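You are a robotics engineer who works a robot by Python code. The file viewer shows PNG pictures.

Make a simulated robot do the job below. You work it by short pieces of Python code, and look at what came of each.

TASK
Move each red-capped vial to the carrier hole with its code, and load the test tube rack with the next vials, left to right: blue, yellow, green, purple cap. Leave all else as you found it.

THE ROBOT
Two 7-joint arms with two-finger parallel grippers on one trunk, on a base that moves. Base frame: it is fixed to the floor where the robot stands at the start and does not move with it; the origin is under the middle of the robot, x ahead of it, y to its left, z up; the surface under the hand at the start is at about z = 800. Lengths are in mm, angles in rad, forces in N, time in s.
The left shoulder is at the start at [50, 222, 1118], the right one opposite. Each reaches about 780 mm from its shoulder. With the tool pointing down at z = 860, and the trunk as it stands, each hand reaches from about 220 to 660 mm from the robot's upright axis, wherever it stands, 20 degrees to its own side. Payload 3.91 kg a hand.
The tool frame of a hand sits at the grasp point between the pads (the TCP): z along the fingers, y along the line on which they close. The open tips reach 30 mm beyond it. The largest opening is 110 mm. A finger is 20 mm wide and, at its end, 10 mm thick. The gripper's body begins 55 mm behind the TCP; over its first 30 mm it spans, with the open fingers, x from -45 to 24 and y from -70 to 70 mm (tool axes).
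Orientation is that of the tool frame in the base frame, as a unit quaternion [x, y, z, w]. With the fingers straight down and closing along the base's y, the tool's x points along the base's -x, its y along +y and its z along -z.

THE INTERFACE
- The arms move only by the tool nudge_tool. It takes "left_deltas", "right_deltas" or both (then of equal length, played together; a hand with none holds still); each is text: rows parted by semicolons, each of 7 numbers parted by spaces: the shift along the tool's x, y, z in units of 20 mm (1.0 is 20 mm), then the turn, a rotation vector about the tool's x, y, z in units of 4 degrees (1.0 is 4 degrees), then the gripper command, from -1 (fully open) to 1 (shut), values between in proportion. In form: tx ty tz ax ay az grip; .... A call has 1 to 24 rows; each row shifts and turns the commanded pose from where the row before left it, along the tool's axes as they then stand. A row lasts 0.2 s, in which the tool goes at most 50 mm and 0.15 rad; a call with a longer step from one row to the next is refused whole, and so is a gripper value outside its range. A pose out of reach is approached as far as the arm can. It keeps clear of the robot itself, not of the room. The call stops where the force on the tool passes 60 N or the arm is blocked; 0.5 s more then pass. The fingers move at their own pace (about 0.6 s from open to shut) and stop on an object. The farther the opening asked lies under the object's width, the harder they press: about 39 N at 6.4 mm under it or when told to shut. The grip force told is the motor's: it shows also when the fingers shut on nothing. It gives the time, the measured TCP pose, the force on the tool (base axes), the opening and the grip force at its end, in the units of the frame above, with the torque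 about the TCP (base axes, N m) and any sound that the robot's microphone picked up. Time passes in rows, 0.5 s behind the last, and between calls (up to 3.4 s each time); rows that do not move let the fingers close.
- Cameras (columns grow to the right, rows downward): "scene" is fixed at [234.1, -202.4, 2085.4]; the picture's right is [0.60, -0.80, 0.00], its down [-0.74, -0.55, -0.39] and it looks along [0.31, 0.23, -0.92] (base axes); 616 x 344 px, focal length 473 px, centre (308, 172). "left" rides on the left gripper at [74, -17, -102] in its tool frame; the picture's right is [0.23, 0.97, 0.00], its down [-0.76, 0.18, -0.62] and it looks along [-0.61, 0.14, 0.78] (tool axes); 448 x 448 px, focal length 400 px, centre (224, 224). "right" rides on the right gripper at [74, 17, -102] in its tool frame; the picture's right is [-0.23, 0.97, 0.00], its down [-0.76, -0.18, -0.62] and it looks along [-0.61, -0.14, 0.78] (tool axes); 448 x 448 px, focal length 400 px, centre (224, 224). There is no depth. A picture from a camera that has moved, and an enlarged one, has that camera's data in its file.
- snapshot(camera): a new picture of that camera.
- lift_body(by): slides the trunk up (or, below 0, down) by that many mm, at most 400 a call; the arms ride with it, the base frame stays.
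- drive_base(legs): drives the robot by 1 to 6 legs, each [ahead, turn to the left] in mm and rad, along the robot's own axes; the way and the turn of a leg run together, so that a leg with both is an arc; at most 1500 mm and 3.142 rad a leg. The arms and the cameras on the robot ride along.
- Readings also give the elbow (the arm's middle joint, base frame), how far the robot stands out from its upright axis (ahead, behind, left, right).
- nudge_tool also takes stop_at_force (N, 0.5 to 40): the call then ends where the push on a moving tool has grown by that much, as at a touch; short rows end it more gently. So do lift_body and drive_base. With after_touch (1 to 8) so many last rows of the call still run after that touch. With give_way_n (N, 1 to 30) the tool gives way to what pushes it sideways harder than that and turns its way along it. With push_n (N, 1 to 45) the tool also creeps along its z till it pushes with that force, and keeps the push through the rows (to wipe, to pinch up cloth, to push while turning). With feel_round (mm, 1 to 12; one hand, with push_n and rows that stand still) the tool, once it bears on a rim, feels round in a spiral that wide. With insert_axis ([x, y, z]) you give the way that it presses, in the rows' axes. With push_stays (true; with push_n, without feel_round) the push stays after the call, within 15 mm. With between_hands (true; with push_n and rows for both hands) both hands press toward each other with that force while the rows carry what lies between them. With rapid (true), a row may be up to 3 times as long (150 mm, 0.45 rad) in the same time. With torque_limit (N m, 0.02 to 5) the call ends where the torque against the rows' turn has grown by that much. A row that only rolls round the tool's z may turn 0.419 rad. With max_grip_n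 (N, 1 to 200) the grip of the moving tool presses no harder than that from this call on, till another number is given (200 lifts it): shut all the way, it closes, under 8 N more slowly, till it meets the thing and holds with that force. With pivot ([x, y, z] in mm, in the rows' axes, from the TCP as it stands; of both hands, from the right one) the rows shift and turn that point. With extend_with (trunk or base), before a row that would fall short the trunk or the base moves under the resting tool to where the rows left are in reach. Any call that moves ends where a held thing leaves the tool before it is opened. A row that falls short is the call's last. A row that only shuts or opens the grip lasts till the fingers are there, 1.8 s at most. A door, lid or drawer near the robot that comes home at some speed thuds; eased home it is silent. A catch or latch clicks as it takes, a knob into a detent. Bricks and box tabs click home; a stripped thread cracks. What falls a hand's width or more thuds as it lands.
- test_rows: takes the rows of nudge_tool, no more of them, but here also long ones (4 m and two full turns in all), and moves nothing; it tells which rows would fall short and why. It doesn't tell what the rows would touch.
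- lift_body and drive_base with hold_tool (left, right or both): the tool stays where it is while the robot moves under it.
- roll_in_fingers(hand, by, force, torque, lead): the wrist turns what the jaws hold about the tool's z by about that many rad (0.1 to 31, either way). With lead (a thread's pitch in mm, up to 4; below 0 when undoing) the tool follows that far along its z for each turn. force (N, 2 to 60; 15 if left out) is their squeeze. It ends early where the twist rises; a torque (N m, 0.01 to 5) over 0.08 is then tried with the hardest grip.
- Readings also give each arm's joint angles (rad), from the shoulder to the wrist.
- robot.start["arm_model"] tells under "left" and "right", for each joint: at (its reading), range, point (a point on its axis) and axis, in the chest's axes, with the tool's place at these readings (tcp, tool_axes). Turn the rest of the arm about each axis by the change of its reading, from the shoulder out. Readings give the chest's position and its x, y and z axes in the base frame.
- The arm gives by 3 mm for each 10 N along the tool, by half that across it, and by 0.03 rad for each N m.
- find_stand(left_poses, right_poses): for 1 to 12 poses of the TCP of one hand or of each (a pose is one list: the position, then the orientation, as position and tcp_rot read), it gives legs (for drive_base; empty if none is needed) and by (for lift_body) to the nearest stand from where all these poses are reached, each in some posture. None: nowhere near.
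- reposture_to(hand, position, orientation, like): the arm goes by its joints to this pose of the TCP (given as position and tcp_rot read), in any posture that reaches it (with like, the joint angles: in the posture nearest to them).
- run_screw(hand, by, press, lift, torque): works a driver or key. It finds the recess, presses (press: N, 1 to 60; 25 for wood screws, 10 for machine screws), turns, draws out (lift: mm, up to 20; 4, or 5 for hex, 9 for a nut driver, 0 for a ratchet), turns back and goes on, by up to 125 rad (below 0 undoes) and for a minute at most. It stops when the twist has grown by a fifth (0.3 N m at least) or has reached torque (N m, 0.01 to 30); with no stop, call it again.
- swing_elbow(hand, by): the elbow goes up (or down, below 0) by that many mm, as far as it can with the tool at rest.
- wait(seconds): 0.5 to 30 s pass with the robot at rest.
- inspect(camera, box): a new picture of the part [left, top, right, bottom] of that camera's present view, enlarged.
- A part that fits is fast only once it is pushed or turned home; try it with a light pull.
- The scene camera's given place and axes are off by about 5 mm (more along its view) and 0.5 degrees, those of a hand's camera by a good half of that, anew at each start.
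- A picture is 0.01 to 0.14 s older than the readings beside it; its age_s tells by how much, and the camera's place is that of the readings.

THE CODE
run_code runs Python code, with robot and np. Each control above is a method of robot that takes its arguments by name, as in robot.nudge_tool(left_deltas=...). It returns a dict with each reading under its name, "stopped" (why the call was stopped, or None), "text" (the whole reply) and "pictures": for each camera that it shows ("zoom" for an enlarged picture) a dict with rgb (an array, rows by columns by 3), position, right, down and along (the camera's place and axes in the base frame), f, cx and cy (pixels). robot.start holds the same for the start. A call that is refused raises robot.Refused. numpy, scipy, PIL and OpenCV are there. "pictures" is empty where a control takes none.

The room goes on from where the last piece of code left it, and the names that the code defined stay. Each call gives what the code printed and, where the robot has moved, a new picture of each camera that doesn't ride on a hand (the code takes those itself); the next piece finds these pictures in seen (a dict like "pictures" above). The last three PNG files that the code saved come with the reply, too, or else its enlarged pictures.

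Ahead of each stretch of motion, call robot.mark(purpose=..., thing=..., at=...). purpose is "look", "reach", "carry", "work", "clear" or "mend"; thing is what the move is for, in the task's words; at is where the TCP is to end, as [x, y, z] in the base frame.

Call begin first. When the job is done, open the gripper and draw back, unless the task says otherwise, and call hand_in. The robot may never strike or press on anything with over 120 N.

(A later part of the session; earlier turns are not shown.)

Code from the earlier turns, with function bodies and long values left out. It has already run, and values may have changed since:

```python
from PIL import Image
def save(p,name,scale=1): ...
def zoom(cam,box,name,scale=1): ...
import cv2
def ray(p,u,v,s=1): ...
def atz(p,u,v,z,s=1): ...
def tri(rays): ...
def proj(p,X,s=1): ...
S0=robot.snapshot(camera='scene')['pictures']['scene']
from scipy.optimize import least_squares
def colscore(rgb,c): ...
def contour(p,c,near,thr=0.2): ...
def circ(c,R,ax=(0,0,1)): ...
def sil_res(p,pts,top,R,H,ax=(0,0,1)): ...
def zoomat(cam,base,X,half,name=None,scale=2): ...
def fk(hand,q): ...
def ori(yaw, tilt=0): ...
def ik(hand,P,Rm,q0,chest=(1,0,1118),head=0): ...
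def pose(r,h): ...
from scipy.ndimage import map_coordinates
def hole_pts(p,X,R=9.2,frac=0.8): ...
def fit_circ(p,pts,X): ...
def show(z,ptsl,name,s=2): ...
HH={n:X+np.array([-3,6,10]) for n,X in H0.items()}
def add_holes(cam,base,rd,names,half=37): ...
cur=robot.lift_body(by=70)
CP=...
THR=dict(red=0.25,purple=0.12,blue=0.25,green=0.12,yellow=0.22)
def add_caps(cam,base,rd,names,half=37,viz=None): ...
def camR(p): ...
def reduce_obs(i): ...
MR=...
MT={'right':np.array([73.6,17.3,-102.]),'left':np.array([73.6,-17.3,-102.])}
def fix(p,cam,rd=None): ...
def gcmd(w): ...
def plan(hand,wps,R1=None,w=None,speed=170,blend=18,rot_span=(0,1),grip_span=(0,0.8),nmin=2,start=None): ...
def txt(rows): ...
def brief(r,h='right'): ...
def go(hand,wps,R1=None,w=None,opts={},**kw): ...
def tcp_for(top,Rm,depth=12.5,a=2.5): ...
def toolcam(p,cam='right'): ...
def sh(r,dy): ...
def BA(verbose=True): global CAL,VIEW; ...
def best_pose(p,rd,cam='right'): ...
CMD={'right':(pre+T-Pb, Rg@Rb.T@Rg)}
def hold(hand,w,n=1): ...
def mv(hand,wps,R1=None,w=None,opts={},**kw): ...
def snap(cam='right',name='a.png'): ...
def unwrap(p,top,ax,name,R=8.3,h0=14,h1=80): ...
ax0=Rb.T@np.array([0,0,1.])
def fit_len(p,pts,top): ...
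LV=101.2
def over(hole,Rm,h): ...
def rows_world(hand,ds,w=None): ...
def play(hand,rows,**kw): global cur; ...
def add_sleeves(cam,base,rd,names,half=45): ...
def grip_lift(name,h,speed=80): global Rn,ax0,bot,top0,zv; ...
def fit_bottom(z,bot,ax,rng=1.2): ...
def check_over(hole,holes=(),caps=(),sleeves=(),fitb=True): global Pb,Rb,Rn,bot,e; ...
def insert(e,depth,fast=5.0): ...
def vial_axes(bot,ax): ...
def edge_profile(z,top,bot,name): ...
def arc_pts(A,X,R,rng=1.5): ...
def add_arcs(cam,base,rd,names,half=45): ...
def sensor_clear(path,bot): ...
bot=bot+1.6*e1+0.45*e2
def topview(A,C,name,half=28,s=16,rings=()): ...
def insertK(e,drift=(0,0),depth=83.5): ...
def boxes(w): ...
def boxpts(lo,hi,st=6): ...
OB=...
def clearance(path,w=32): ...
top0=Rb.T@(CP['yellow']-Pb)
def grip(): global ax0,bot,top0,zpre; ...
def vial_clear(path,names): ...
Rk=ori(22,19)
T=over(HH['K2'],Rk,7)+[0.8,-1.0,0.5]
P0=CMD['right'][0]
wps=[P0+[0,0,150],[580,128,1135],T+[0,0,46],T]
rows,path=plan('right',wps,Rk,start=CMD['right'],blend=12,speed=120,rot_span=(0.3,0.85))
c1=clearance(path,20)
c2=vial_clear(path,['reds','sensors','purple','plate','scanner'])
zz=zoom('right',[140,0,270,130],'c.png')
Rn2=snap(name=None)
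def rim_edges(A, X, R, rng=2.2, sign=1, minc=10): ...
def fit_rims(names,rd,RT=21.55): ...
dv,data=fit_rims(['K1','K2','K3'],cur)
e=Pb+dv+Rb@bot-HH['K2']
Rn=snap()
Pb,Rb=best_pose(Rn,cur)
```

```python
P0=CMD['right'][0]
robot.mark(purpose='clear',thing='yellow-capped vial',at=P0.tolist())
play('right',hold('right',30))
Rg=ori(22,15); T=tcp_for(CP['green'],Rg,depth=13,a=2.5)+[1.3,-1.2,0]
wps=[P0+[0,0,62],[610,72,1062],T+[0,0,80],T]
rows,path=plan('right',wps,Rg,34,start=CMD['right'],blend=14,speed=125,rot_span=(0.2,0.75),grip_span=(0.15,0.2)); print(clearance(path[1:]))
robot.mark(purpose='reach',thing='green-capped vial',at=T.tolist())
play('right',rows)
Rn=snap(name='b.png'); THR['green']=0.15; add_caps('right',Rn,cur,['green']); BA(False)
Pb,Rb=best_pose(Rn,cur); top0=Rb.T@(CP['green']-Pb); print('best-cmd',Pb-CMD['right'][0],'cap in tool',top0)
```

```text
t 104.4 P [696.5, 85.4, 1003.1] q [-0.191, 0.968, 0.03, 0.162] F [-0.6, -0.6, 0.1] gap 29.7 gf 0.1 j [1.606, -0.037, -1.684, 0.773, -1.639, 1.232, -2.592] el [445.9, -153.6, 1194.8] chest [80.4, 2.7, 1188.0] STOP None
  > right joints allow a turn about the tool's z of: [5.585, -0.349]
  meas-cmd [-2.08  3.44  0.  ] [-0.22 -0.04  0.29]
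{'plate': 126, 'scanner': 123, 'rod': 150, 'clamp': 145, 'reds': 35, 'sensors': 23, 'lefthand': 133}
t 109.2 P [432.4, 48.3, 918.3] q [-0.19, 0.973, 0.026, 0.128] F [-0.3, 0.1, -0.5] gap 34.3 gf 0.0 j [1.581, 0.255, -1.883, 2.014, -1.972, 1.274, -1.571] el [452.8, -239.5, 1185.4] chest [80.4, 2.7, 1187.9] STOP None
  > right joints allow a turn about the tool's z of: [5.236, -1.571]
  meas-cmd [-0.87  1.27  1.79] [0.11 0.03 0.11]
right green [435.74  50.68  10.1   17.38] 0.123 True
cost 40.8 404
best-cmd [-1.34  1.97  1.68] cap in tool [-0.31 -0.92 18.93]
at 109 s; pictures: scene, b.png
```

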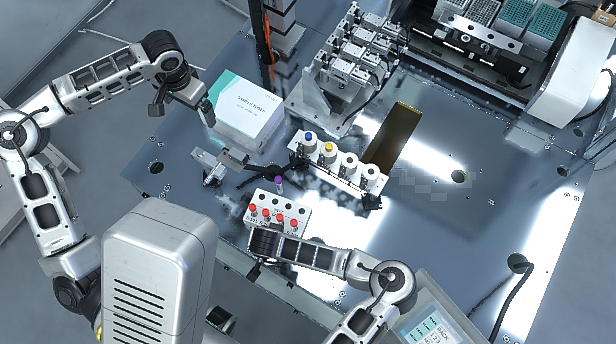

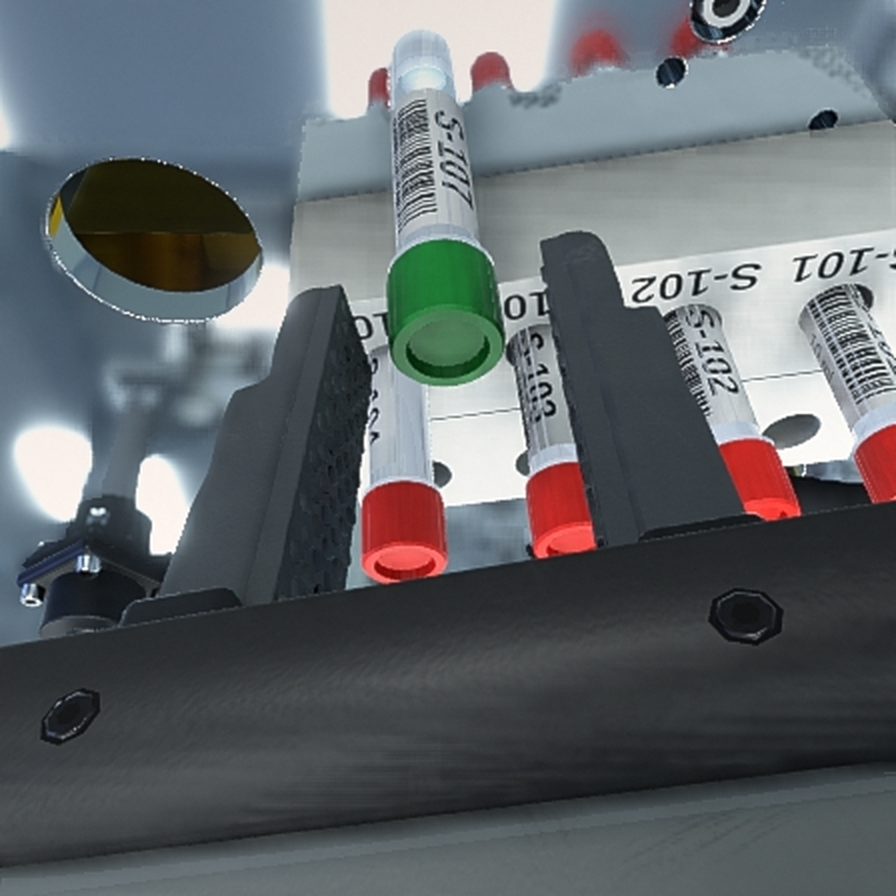

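```python
PRE=grip()
T=over(HH['K3'],Rb,7)+[1.2,-1.5,0.5]; P0=CMD['right'][0]
wps=[P0+[0,0,140],[585,32,1135],T+[0,0,46],T]
rows,path=plan('right',wps,start=CMD['right'],blend=12,speed=120); c1=clearance(path,20); c2=vial_clear(path,['reds','sensors','purple']); print(c1,c2)
assert min(c1.values())>=11 and min(c2.values())>=14
robot.mark(purpose='carry',thing='green-capped vial',at=over(HH['K3'],Rb,-83).tolist())
play('right',rows)
def checkK(n,names,fitb=True):
    global Rn,Pb,Rb,bot,e
    Rn=snap(name='b.png'); zt=zoom('right',[165,0,275,110],'a.png',2)
    if fitb: bot=fit_bottom(zt,bot,ax0)
    dv,_=fit_rims(names,cur,21.5)
    Pb,Rb=best_pose(Rn,cur); Pb=Pb+dv; B0=Pb+Rb@bot; e=B0-HH[n]; print('best-cmd',Pb-CMD['right'][0],'bottom-hole',e)
    A=fix(zt,'right',cur); A['position']=A['position']+dv
    show(A,[proj(A,circ(HH[n],9.15)),proj(A,circ(B0,8.05)),proj(A,circ([B0[0],B0[1],HH[n][2]],8.05)),proj(A,circ(HH[n],21.5))],'a.png')
checkK('K3',['K2','K3','K4'])
```

```text
t 110.2 P [432.3, 48.3, 918.2] q [-0.19, 0.973, 0.026, 0.128] F [0.1, -0.4, 0.2] gap 19.2 gf 21.5 j [1.581, 0.255, -1.883, 2.014, -1.972, 1.272, -1.571] el [452.8, -239.5, 1185.4] chest [80.4, 2.8, 1187.9] STOP None
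  > right joints allow a turn about the tool's z of: [5.236, -1.571]
  meas-cmd [-0.97  1.27  1.69] [0.11 0.03 0.11]
{'plate': 127, 'scanner': 134, 'rod': 151, 'clamp': 145, 'reds': 36, 'sensors': 73, 'lefthand': 148} {'reds': 44, 'sensors': 23, 'purple': 136}
t 115.4 P [704.0, 21.1, 1093.7] q [-0.19, 0.973, 0.026, 0.128] F [0.3, -0.3, 0.2] gap 19.2 gf 21.0 j [1.744, 0.091, -1.581, 0.789, -1.557, 1.456, -2.723] el [446.3, -188.4, 1237.4] chest [80.4, 2.7, 1187.9] STOP None
  > right joints allow a turn about the tool's z of: [5.76, -0.175]
  meas-cmd [-2.46  1.88 -1.1 ] [0.11 0.03 0.11]
bottom fit [ 8.73 -0.55  0.95]
K2 21.5 69 inl 50 med 0.01
K2 9.15 36 inl 0 med 1.08
K3 21.5 68 inl 63 med 0.01
K3 9.15 84 inl 65 med 0.02
K4 21.5 84 inl 56 med 0.0
K4 9.15 106 inl 106 med -0.02
camera shift, radii [ 0.1   0.17 -0.44 21.48  9.12]
best-cmd [-2.39  1.72 -1.24] bottom-hole [-0.17 -0.45  6.27]
at 115 s; pictures: scene, b.png, a.png
```

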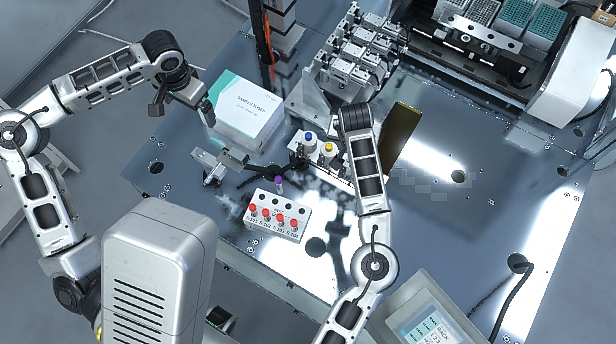

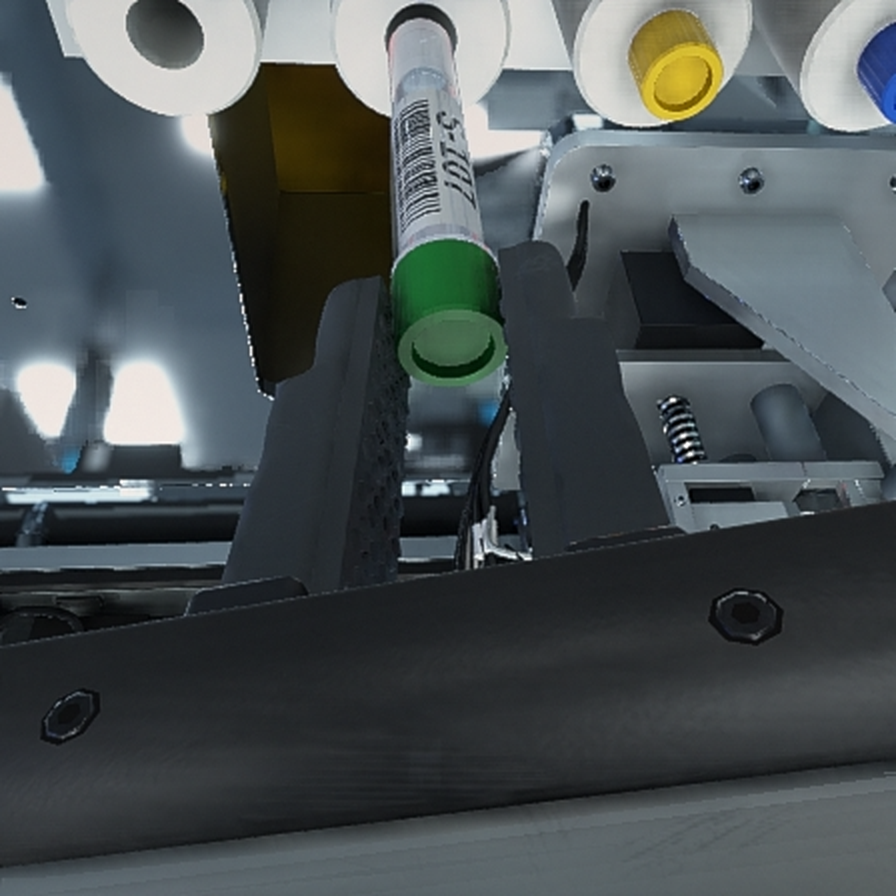

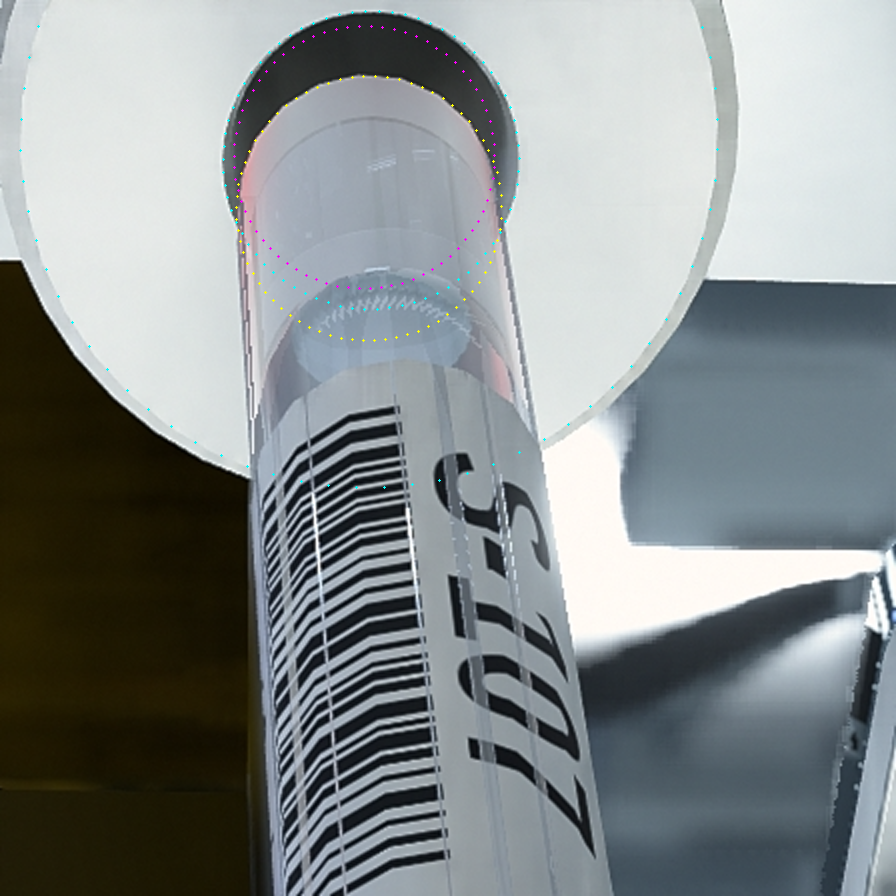

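```python
insertK(e,(-0.4,0.0))
Rn=snap(); Pb,Rb=best_pose(Rn,cur); print('best-cmd',Pb-CMD['right'][0],'top-r3',Pb+Rb@top0-CP['r3'])
Rg=ori(48,28); T=tcp_for(CP['purple'],Rg,depth=12.5,a=3.5)+[1.8,-1.7,0]; P0=CMD['right'][0]
wps=[P0+[0,0,62],[625,105,1066],T+[0,0,125],T]
rows,path=plan('right',wps,Rg,33,start=CMD['right'],blend=14,speed=110,rot_span=(0.15,0.62),grip_span=(0.15,0.2)); print(clearance(path[1:]),len(rows))
print(robot.test_rows(right_deltas=txt(rows))['text'])
```

```text
t 121.3 P [704.9, 22.1, 1004.4] q [-0.19, 0.973, 0.026, 0.128] F [0.4, 0.1, 0.4] gap 19.2 gf 22.3 j [1.597, 0.115, -1.635, 0.85, -1.623, 1.304, -2.677] el [450.1, -197.0, 1195.0] chest [80.3, 2.7, 1187.9] STOP stopped in row 24 (right hand): the force on the tool changed by as much as was asked; the commanded pose now lies on the row's line, as far along as the tool got
  > right joints allow a turn about the tool's z of: [5.585, -0.175]
  > stopped in row 24 (right hand): the force on the tool changed by as much as was asked; the commanded pose now lies on the row's line, as far along as the tool got
  meas-cmd [-1.34  2.44  0.  ] [0.11 0.03 0.11]
best-cmd [-0.55  2.07 -0.41] top-r3 [0.16 0.94 0.08]
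{'plate': 22, 'scanner': 18, 'rod': 75, 'clamp': 65, 'reds': 30, 'sensors': 20, 'lefthand': 83} 23
every row is in reach
at 121 s; pictures: scene, a.png
```

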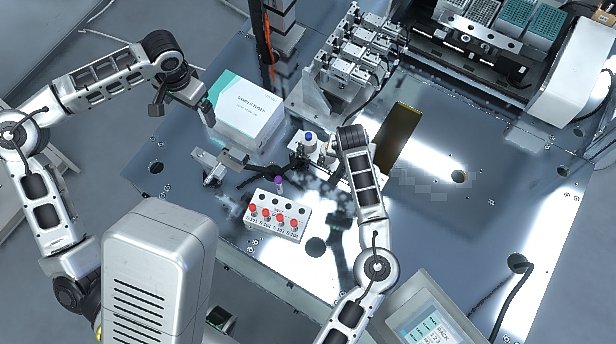

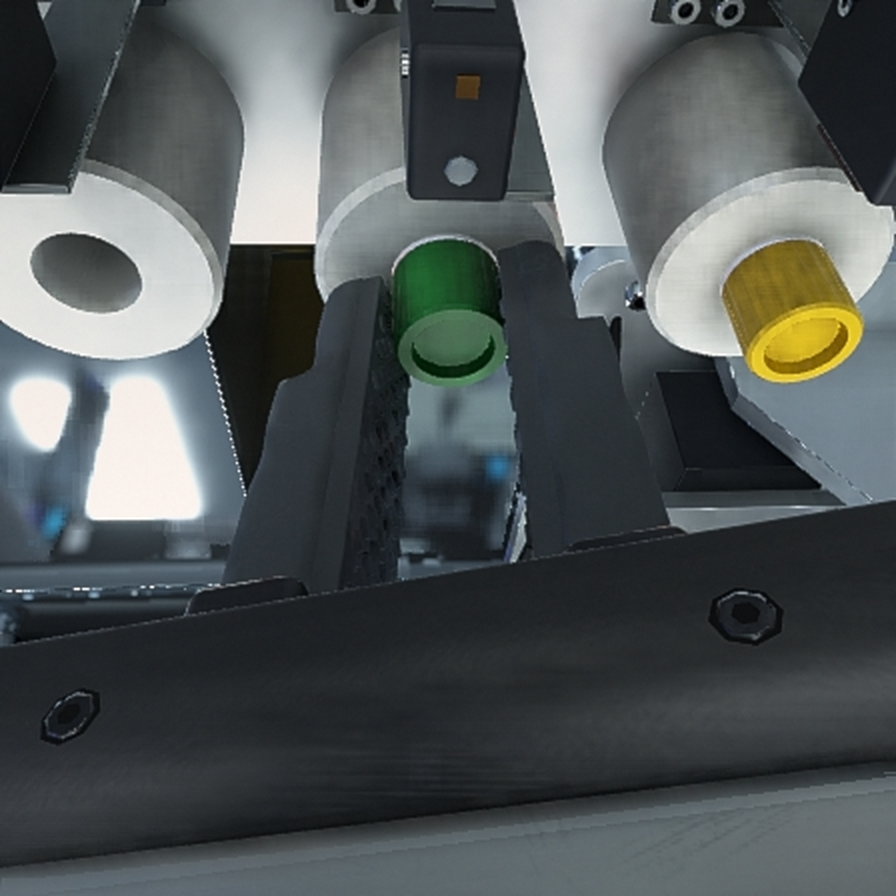

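```python
robot.mark(purpose='clear',thing='green-capped vial',at=P0.tolist())
play('right',hold('right',30))
robot.mark(purpose='reach',thing='purple-capped vial',at=T.tolist())
mv('right',wps,Rg,34,blend=14,speed=110,rot_span=(0.15,0.62),grip_span=(0.15,0.2))
Rn=snap(name='b.png'); add_caps('right',Rn,cur,['purple']); BA(False)
Pb,Rb=best_pose(Rn,cur); top0=Rb.T@(CP['purple']-Pb); print('best-cmd',Pb-CMD['right'][0],'cap in tool',top0)
```

```text
t 121.9 P [705.1, 20.1, 1003.5] q [-0.19, 0.973, 0.026, 0.128] F [-0.7, 0.2, 0.6] gap 30.1 gf 0.1 j [1.597, 0.122, -1.637, 0.86, -1.625, 1.304, -2.672] el [449.1, -198.4, 1194.1] chest [80.4, 2.8, 1187.9] STOP None
  > right joints allow a turn about the tool's z of: [5.585, -0.175]
  meas-cmd [-1.14  0.44 -0.9 ] [0.11 0.03 0.11]
t 126.9 P [567.5, 152.6, 915.2] q [-0.395, 0.886, 0.097, 0.223] F [0.3, 0.8, -0.6] gap 34.2 gf 0.0 j [1.45, 0.087, -1.766, 1.395, -1.984, 0.958, -2.416] el [449.0, -187.6, 1147.0] chest [80.4, 2.8, 1187.9] STOP None
  > right joints allow a turn about the tool's z of: [6.109, -0.698]
  meas-cmd [-2.83  2.02 -0.42] [-0.06 -0.28 -0.  ]
right purple [571.67 157.69   9.88  16.91] 0.079 True
cost 41.6 414
best-cmd [-2.58  1.38 -0.45] cap in tool [-3.19 -0.31 18.99]
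at 127 s; pictures: scene, b.png
```

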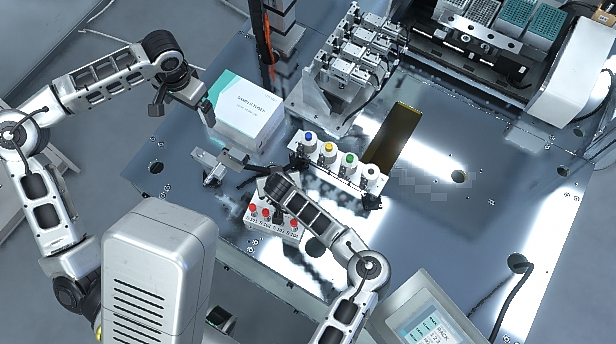

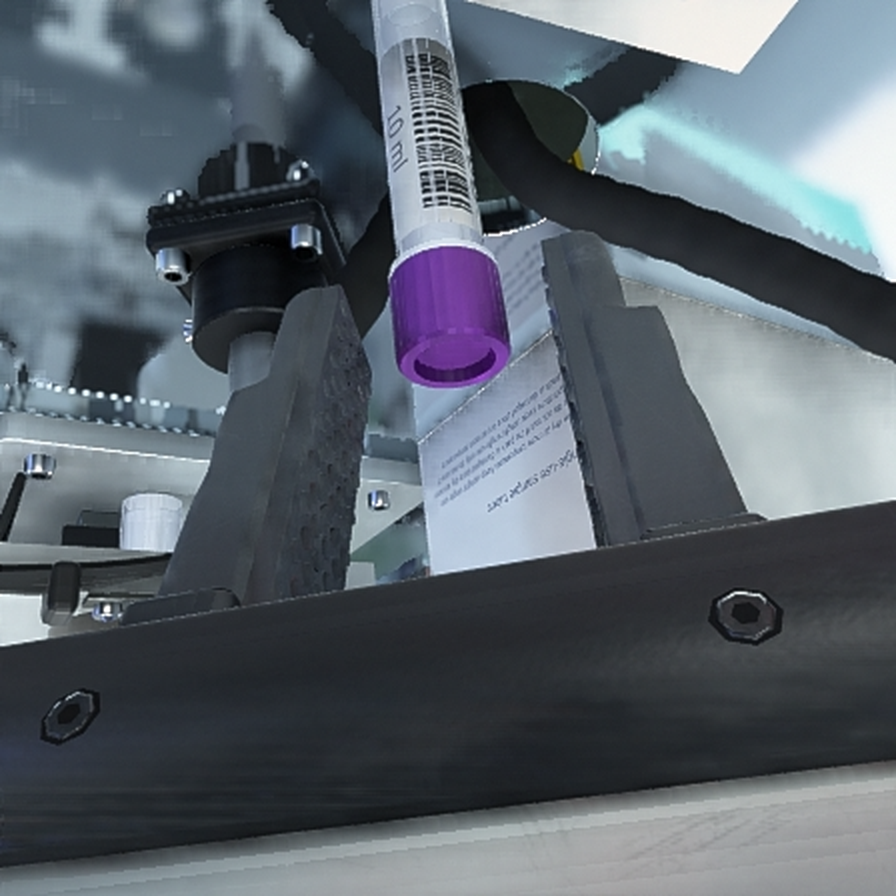

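```python
PRE=grip()
Rk=ori(18,28); Rkb=Rk@Rg.T@Rb
T=over(HH['K4'],Rkb,7)+[1.5,-1.5,0.5]; P0=CMD['right'][0]
wps=[P0+[0,0,165],[618,80,1138],T+[0,0,46],T]
rows,path=plan('right',wps,Rk,start=CMD['right'],blend=12,speed=120,rot_span=(0.36,0.86)); c1=clearance(path,20); c2=vial_clear(path,['reds','sensors','plate']); print(c1,c2)
assert min(c1.values())>=11 and min(c2.values())>=14
robot.mark(purpose='carry',thing='purple-capped vial',at=over(HH['K4'],Rk,-83).tolist())
play('right',rows)
Rn=snap(name='b.png'); Pb,Rb=best_pose(Rn,cur); print('best-cmd',Pb-CMD['right'][0],Pb+Rb@bot-HH['K4'])
zv=zoom('right',[120,0,320,200],'a.png',2); edge_profile(zv,top0,bot,'a.png')
i1=unwrap(toolcam(zpre),*PRE,'c.png',h1=86); i2=unwrap(toolcam(zv),top0,top0-bot,'c.png',h1=86); Image.fromarray(np.vstack([i1,i2])).save('c.png')
```

```text
t 127.8 P [567.6, 152.4, 915.0] q [-0.395, 0.886, 0.097, 0.223] F [-0.6, -0.4, -0.5] gap 19.1 gf 22.8 j [1.45, 0.087, -1.766, 1.395, -1.984, 0.958, -2.416] el [449.0, -187.6, 1147.0] chest [80.4, 2.8, 1187.9] STOP None
  > right joints allow a turn about the tool's z of: [6.109, -0.698]
  meas-cmd [-2.73  1.82 -0.62] [-0.06 -0.28 -0.  ]
{'plate': 27, 'scanner': 18, 'rod': 76, 'clamp': 66, 'reds': 39, 'sensors': 20, 'lefthand': 68} {'reds': 80, 'sensors': 24, 'plate': 65}
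t 133.0 P [703.6, -42.1, 1091.4] q [-0.152, 0.958, 0.038, 0.24] F [0.0, 0.0, -0.4] gap 19.0 gf 23.0 j [1.731, 0.442, -1.59, 1.293, -1.745, 1.265, -2.466] el [435.7, -294.9, 1232.8] chest [80.4, 2.7, 1187.9] STOP None
  > right joints allow a turn about the tool's z of: [5.585, -0.524]
  meas-cmd [-2.98  2.26 -0.45] [ 0.03 -0.12  0.03]
best-cmd [-2.19  1.34 -0.33] [-0.55  0.42  7.2 ]
at 133 s; pictures: scene, b.png, a.png, c.png
```

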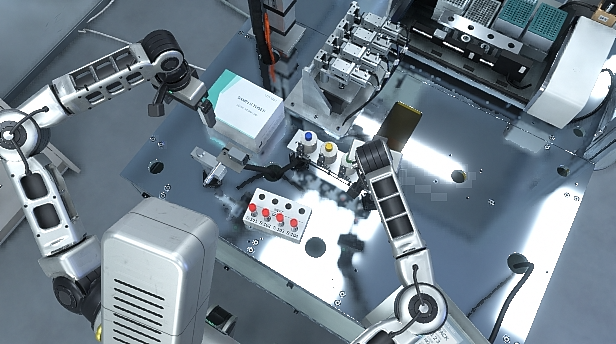

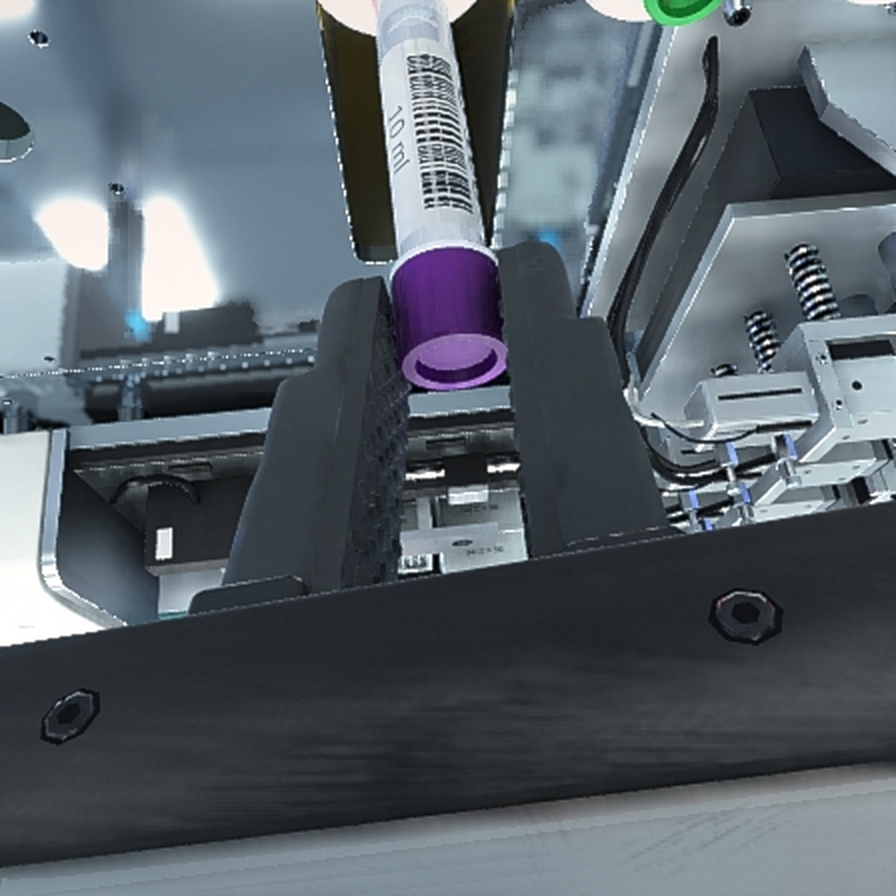

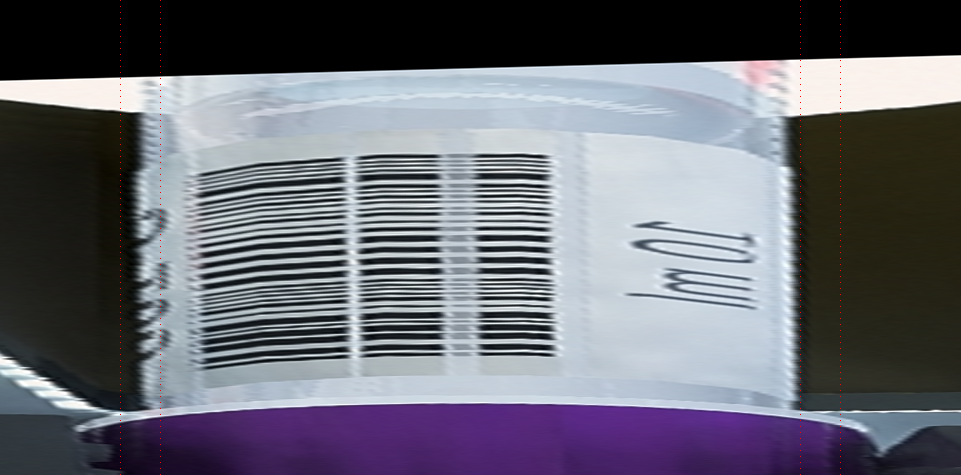

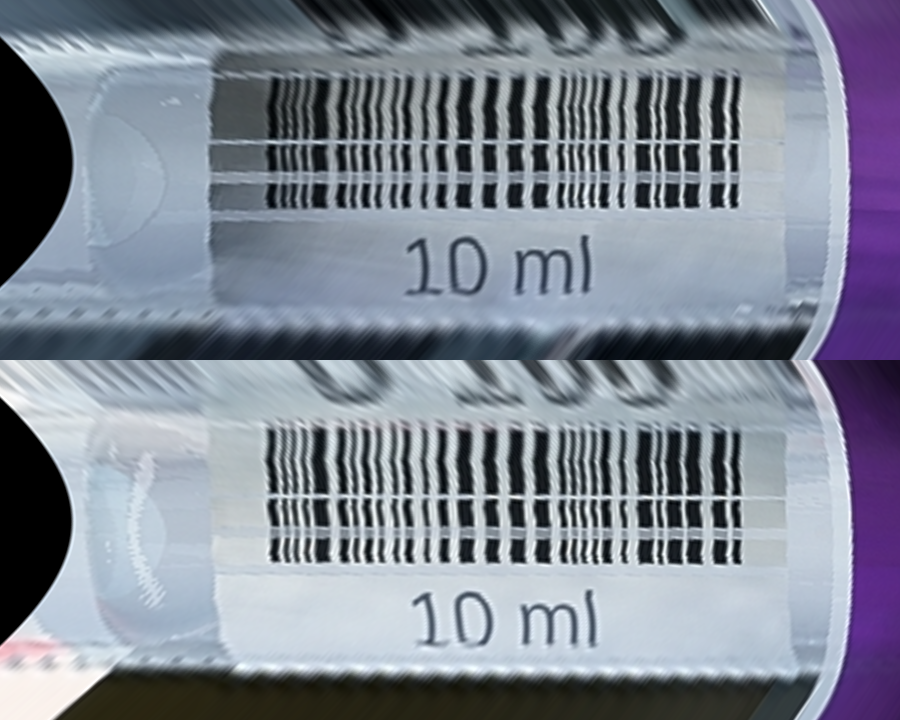

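```python
e1,e2=vial_axes(bot,ax0); bot=bot-0.1*e1-0.45*e2
Rn=snap(name=None); base=fix(Rn,'right',cur); data=[]
for n,nm in zip(('K4','K3','K2'),'abc'):
    z=zoomat('right',base,HH[n]+[18,4,0],50); A=fix(z,'right',cur); pts=rim_edges(A,HH[n],21.9,rng=2.0,sign=-1,minc=45)
    if len(pts): data.append((A,n,pts))
    topview(A,HH[n],nm+'.png',rings=(21.5,))
def res(x,split=False):
    out=[sil_res(dict(A,position=A['position']+x),pts,HH[n]-[0,0,1.3],22.8,5)*230/A['f']/0.1 for A,n,pts in data]
    return out if split else np.r_[np.concatenate(out),x/0.6]
f=least_squares(res,[0,0,0.],loss='soft_l1'); f=least_squares(res,f.x,loss='cauchy',f_scale=1.5); print(f.x,[(len(r),int((abs(r)<2).sum())) for r in res(f.x,True)])
Pb,Rb=best_pose(Rn,cur); e=Pb+f.x+Rb@bot-HH['K4']; print(e)
```

```text
[-1.18 -0.42  0.43] [(23, 23), (14, 14)]
[-1.71  0.46  7.63]
at 133 s; pictures: a.png, b.png, c.png
```

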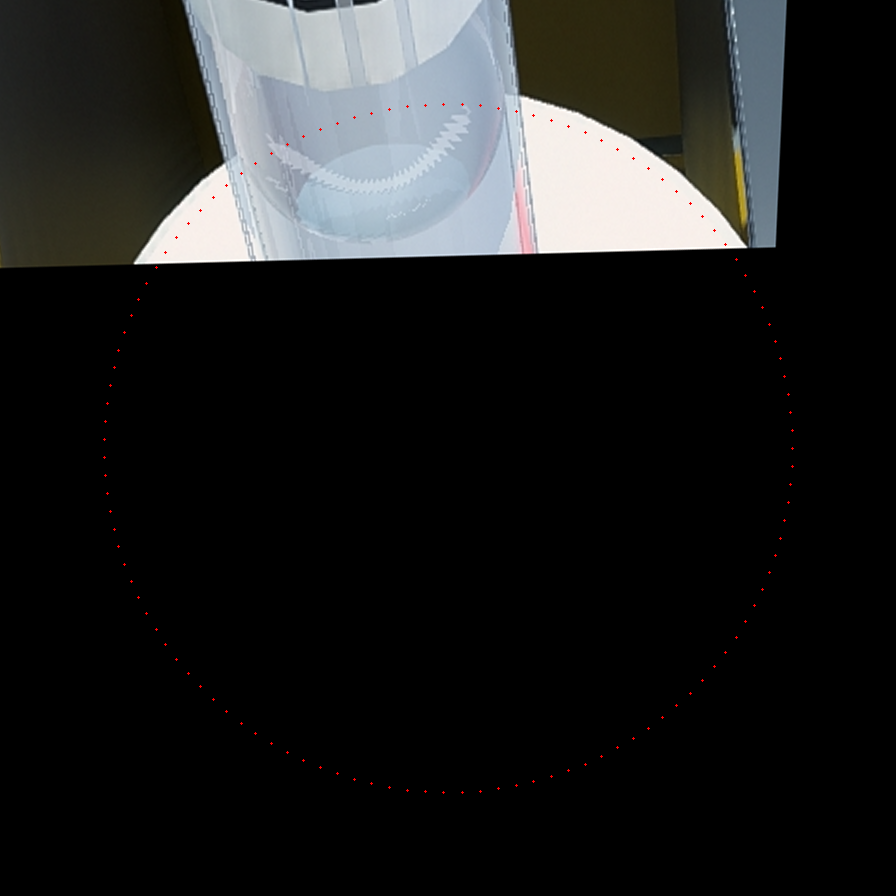

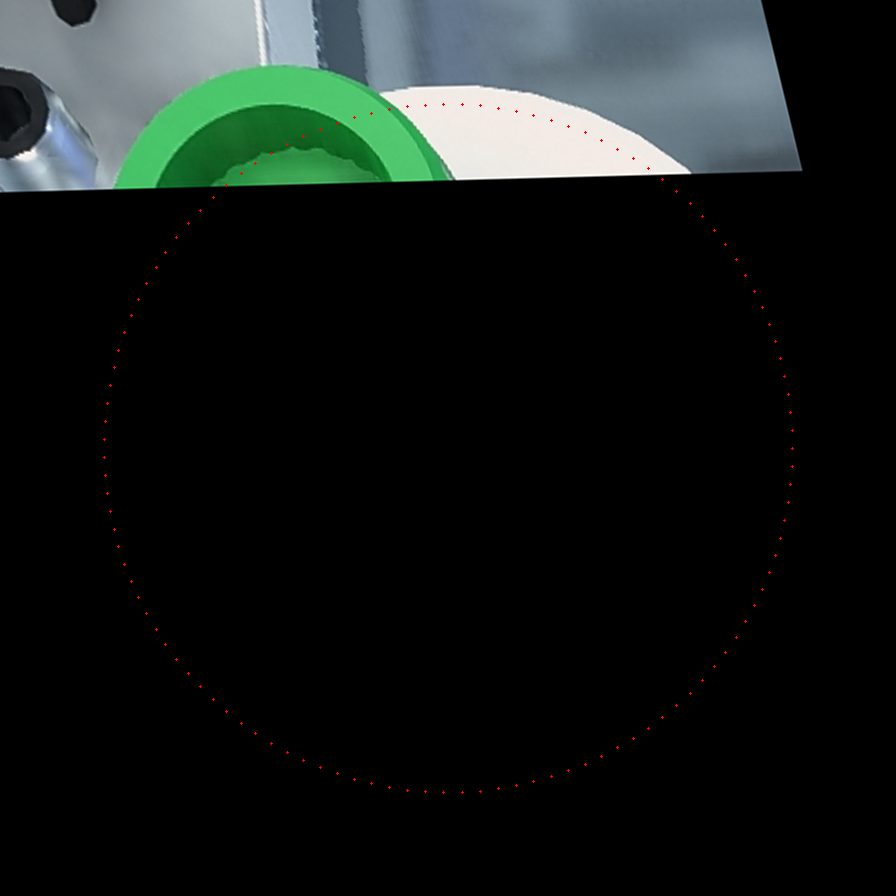

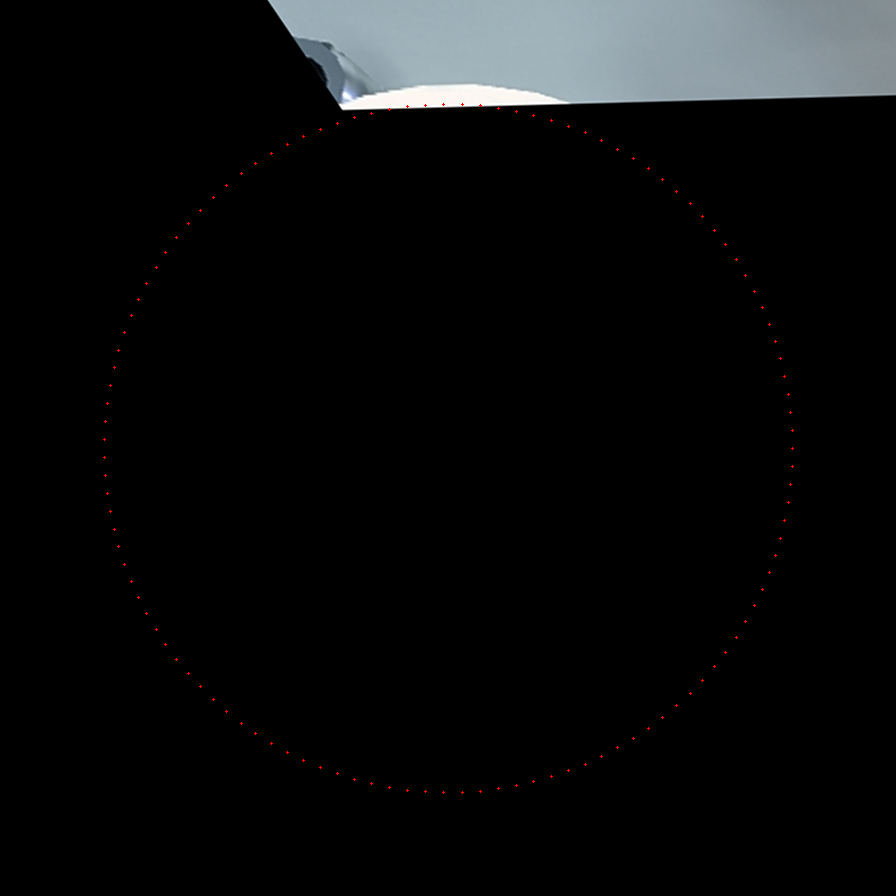

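```python
insertK(np.array([-1.2,0.55,7.4]),(-0.5,0.2))
Rn=snap(); Pb,Rb=best_pose(Rn,cur); print('best-cmd',Pb-CMD['right'][0],'top-r4',Pb+Rb@top0-CP['r4'])
```

```text
t 138.9 P [703.8, -42.0, 1001.8] q [-0.151, 0.957, 0.039, 0.243] F [-0.6, -1.1, 0.6] gap 19.0 gf 23.1 j [1.583, 0.452, -1.658, 1.323, -1.869, 1.11, -2.398] el [439.0, -295.7, 1189.9] chest [80.3, 2.8, 1187.9] STOP stopped in row 24 (right hand): the force on the tool changed by as much as was asked; the commanded pose now lies on the row's line, as far along as the tool got
  > right joints allow a turn about the tool's z of: [5.934, -0.524]
  > stopped in row 24 (right hand): the force on the tool changed by as much as was asked; the commanded pose now lies on the row's line, as far along as the tool got
  meas-cmd [-3.48  2.71  0.  ] [ 0.22 -0.46 -0.05]
best-cmd [-2.73  1.72 -0.79] top-r4 [-0.77  0.29  0.14]
at 139 s; pictures: scene, a.png
```

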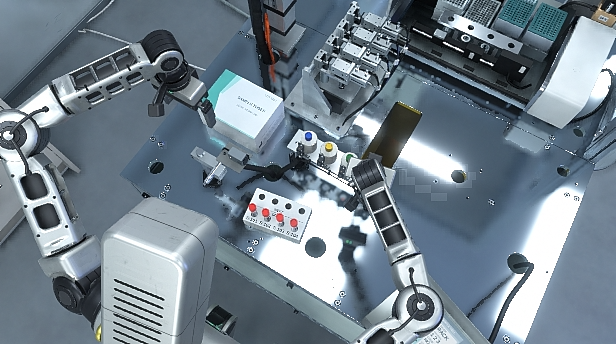

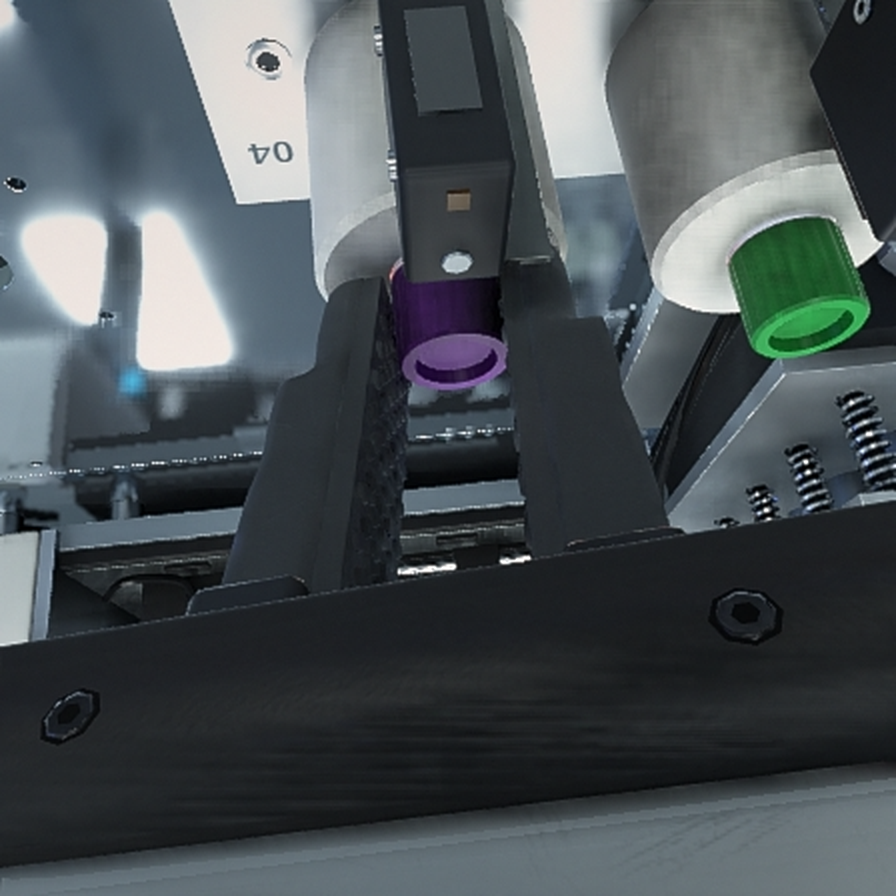

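```python
P0=CMD['right'][0]; E=[580,-105,1150]
robot.mark(purpose='clear',thing='purple-capped vial',at=E)
play('right',hold('right',30))
mv('right',[P0+[0,0,75],E],ori(18,12),110,blend=16,speed=140,rot_span=(0.3,1),grip_span=(0.3,0.9))
zoom('scene',[280,120,400,200],'a.png',2); zoom('scene',[220,175,335,255],'b.png',2); snap(name='c.png')
SF=fix(S0,'scene')
for n,c,X in [('K%d'%k,c,HH['K%d'%k]+[0,0,17.7]) for k,c in zip(range(1,5),('blue','yellow','green','purple'))]+[('S%d'%k,'red',HH['S%d'%k]+[0,0,61.5]) for k in range(1,5)]:
    A=fix(zoomat('scene',SF,X,20),'scene'); pts=contour(A,c,proj(A,X),THR[c])
    f=least_squares(lambda x:sil_res(A,pts,[x[0],x[1],X[2]],10,16.8),X[:2],loss='soft_l1'); print(n,c,f.x-X[:2])
```

```text
t 139.7 P [705.7, -44.8, 999.7] q [-0.153, 0.958, 0.036, 0.239] F [-0.2, 0.2, -0.1] gap 29.9 gf 0.0 j [1.583, 0.449, -1.658, 1.312, -1.861, 1.117, -2.409] el [439.1, -296.3, 1189.3] chest [80.4, 2.8, 1187.9] STOP None
  > right joints allow a turn about the tool's z of: [5.934, -0.524]
  meas-cmd [-1.58 -0.09 -2.1 ] [-0.23 -0.05  0.09]
t 142.3 P [575.3, -105.6, 1152.0] q [-0.156, 0.982, 0.018, 0.106] F [-0.4, -0.3, 0.8] gap 107.5 gf 0.0 j [1.88, 0.684, -1.494, 1.67, -1.454, 1.662, -2.354] el [401.8, -360.3, 1263.0] chest [80.3, 2.6, 1187.9] STOP None
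  > right joints allow a turn about the tool's z of: [5.411, -0.524]
  meas-cmd [-4.7 -0.6  2. ] [ 0.23 -0.29  0.07]
K1 blue [-0.34  0.47]
K2 yellow [-0.02  0.92]
K3 green [-0.06  0.65]
K4 purple [-0.64  0.01]
S1 red [ 0.83 -0.65]
S2 red [-0.05  0.65]
S3 red [0.58 0.71]
S4 red [-0.02  0.57]
at 142 s; pictures: scene, a.png, b.png, c.png
```

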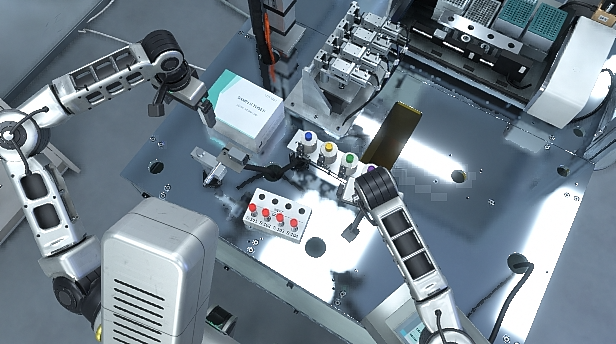

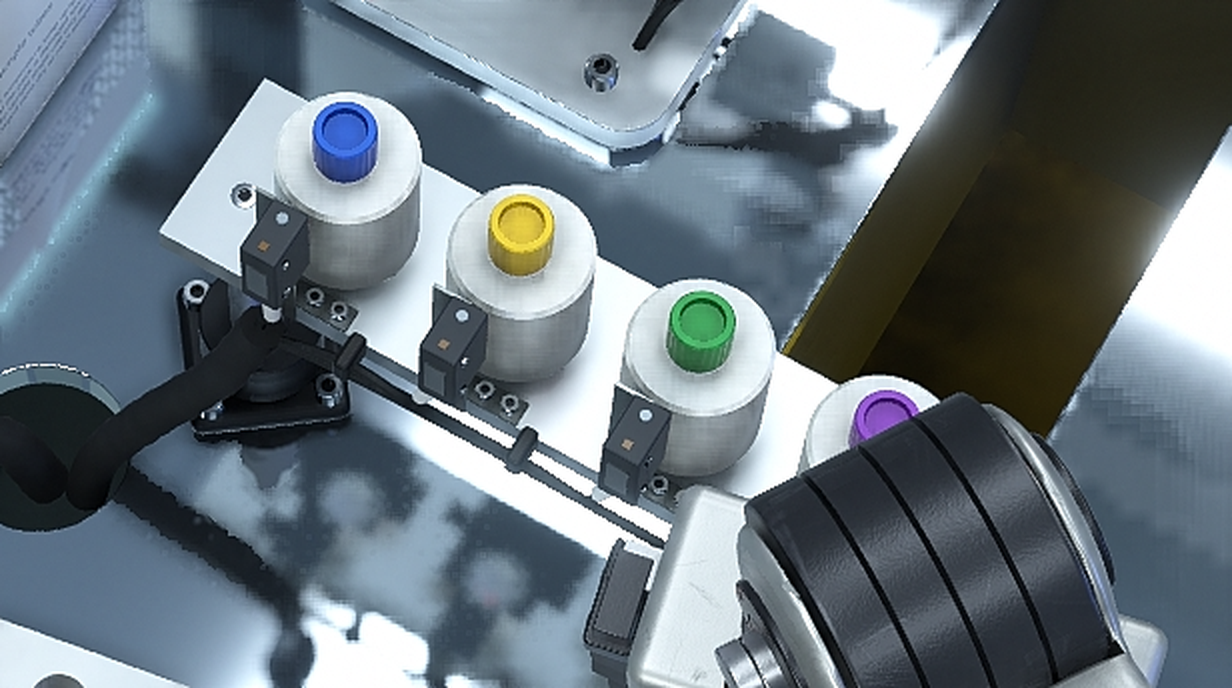

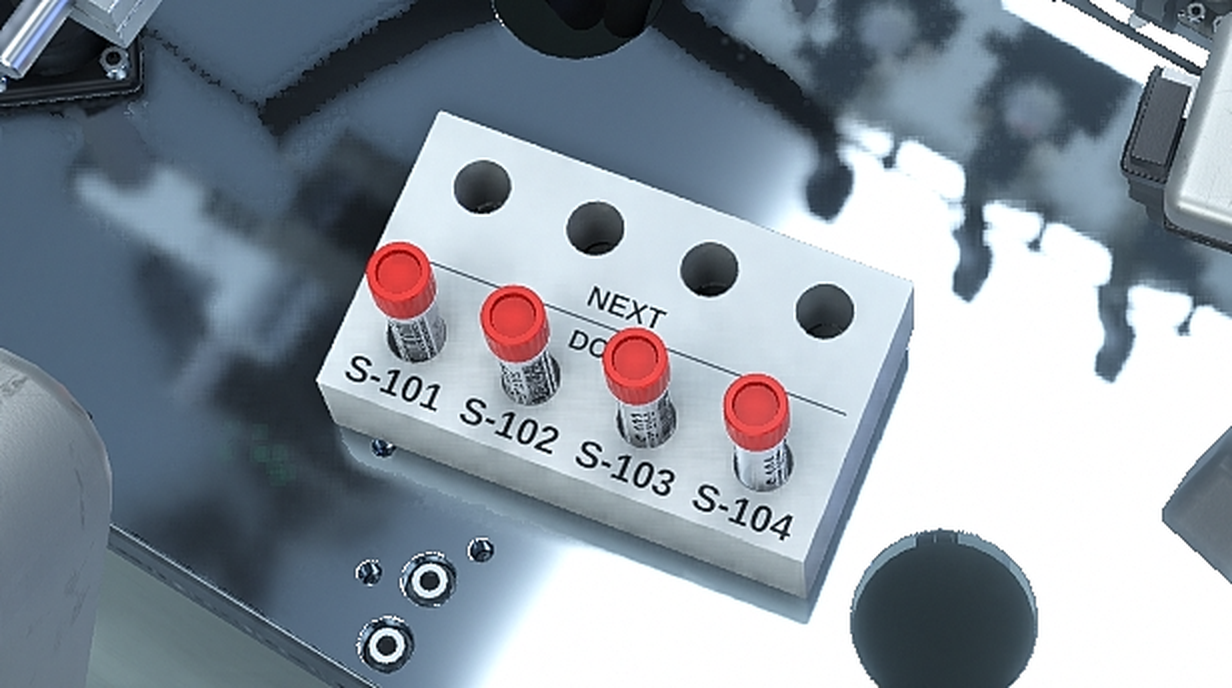

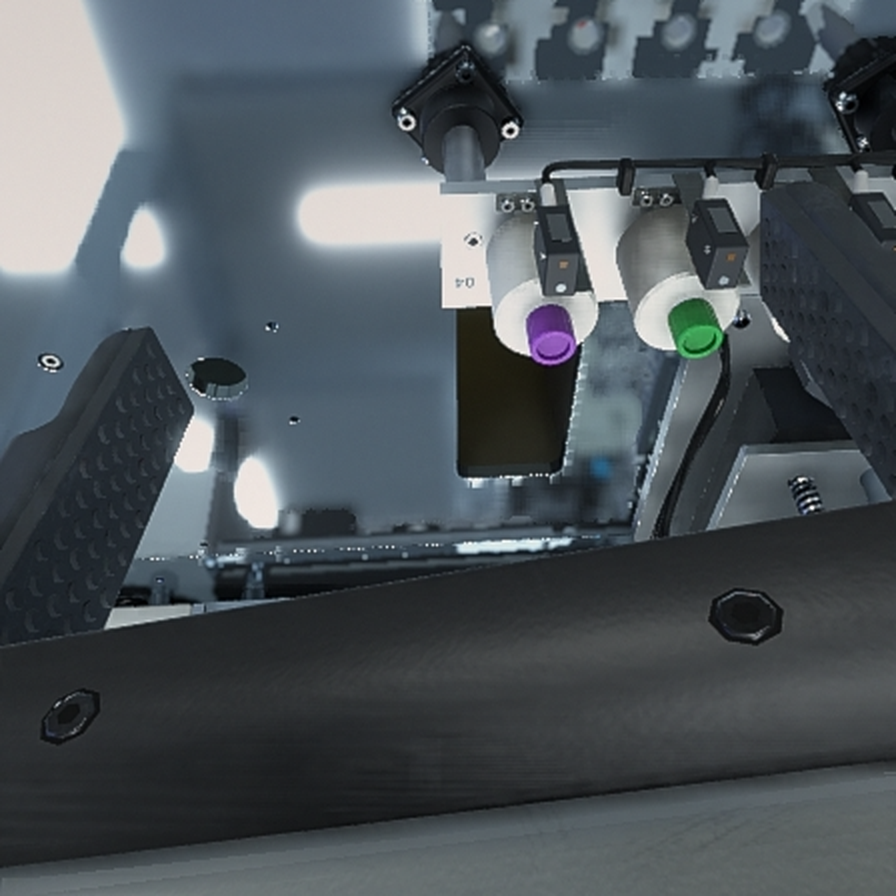

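Request:
hand_in()

```text
Handed in.
```

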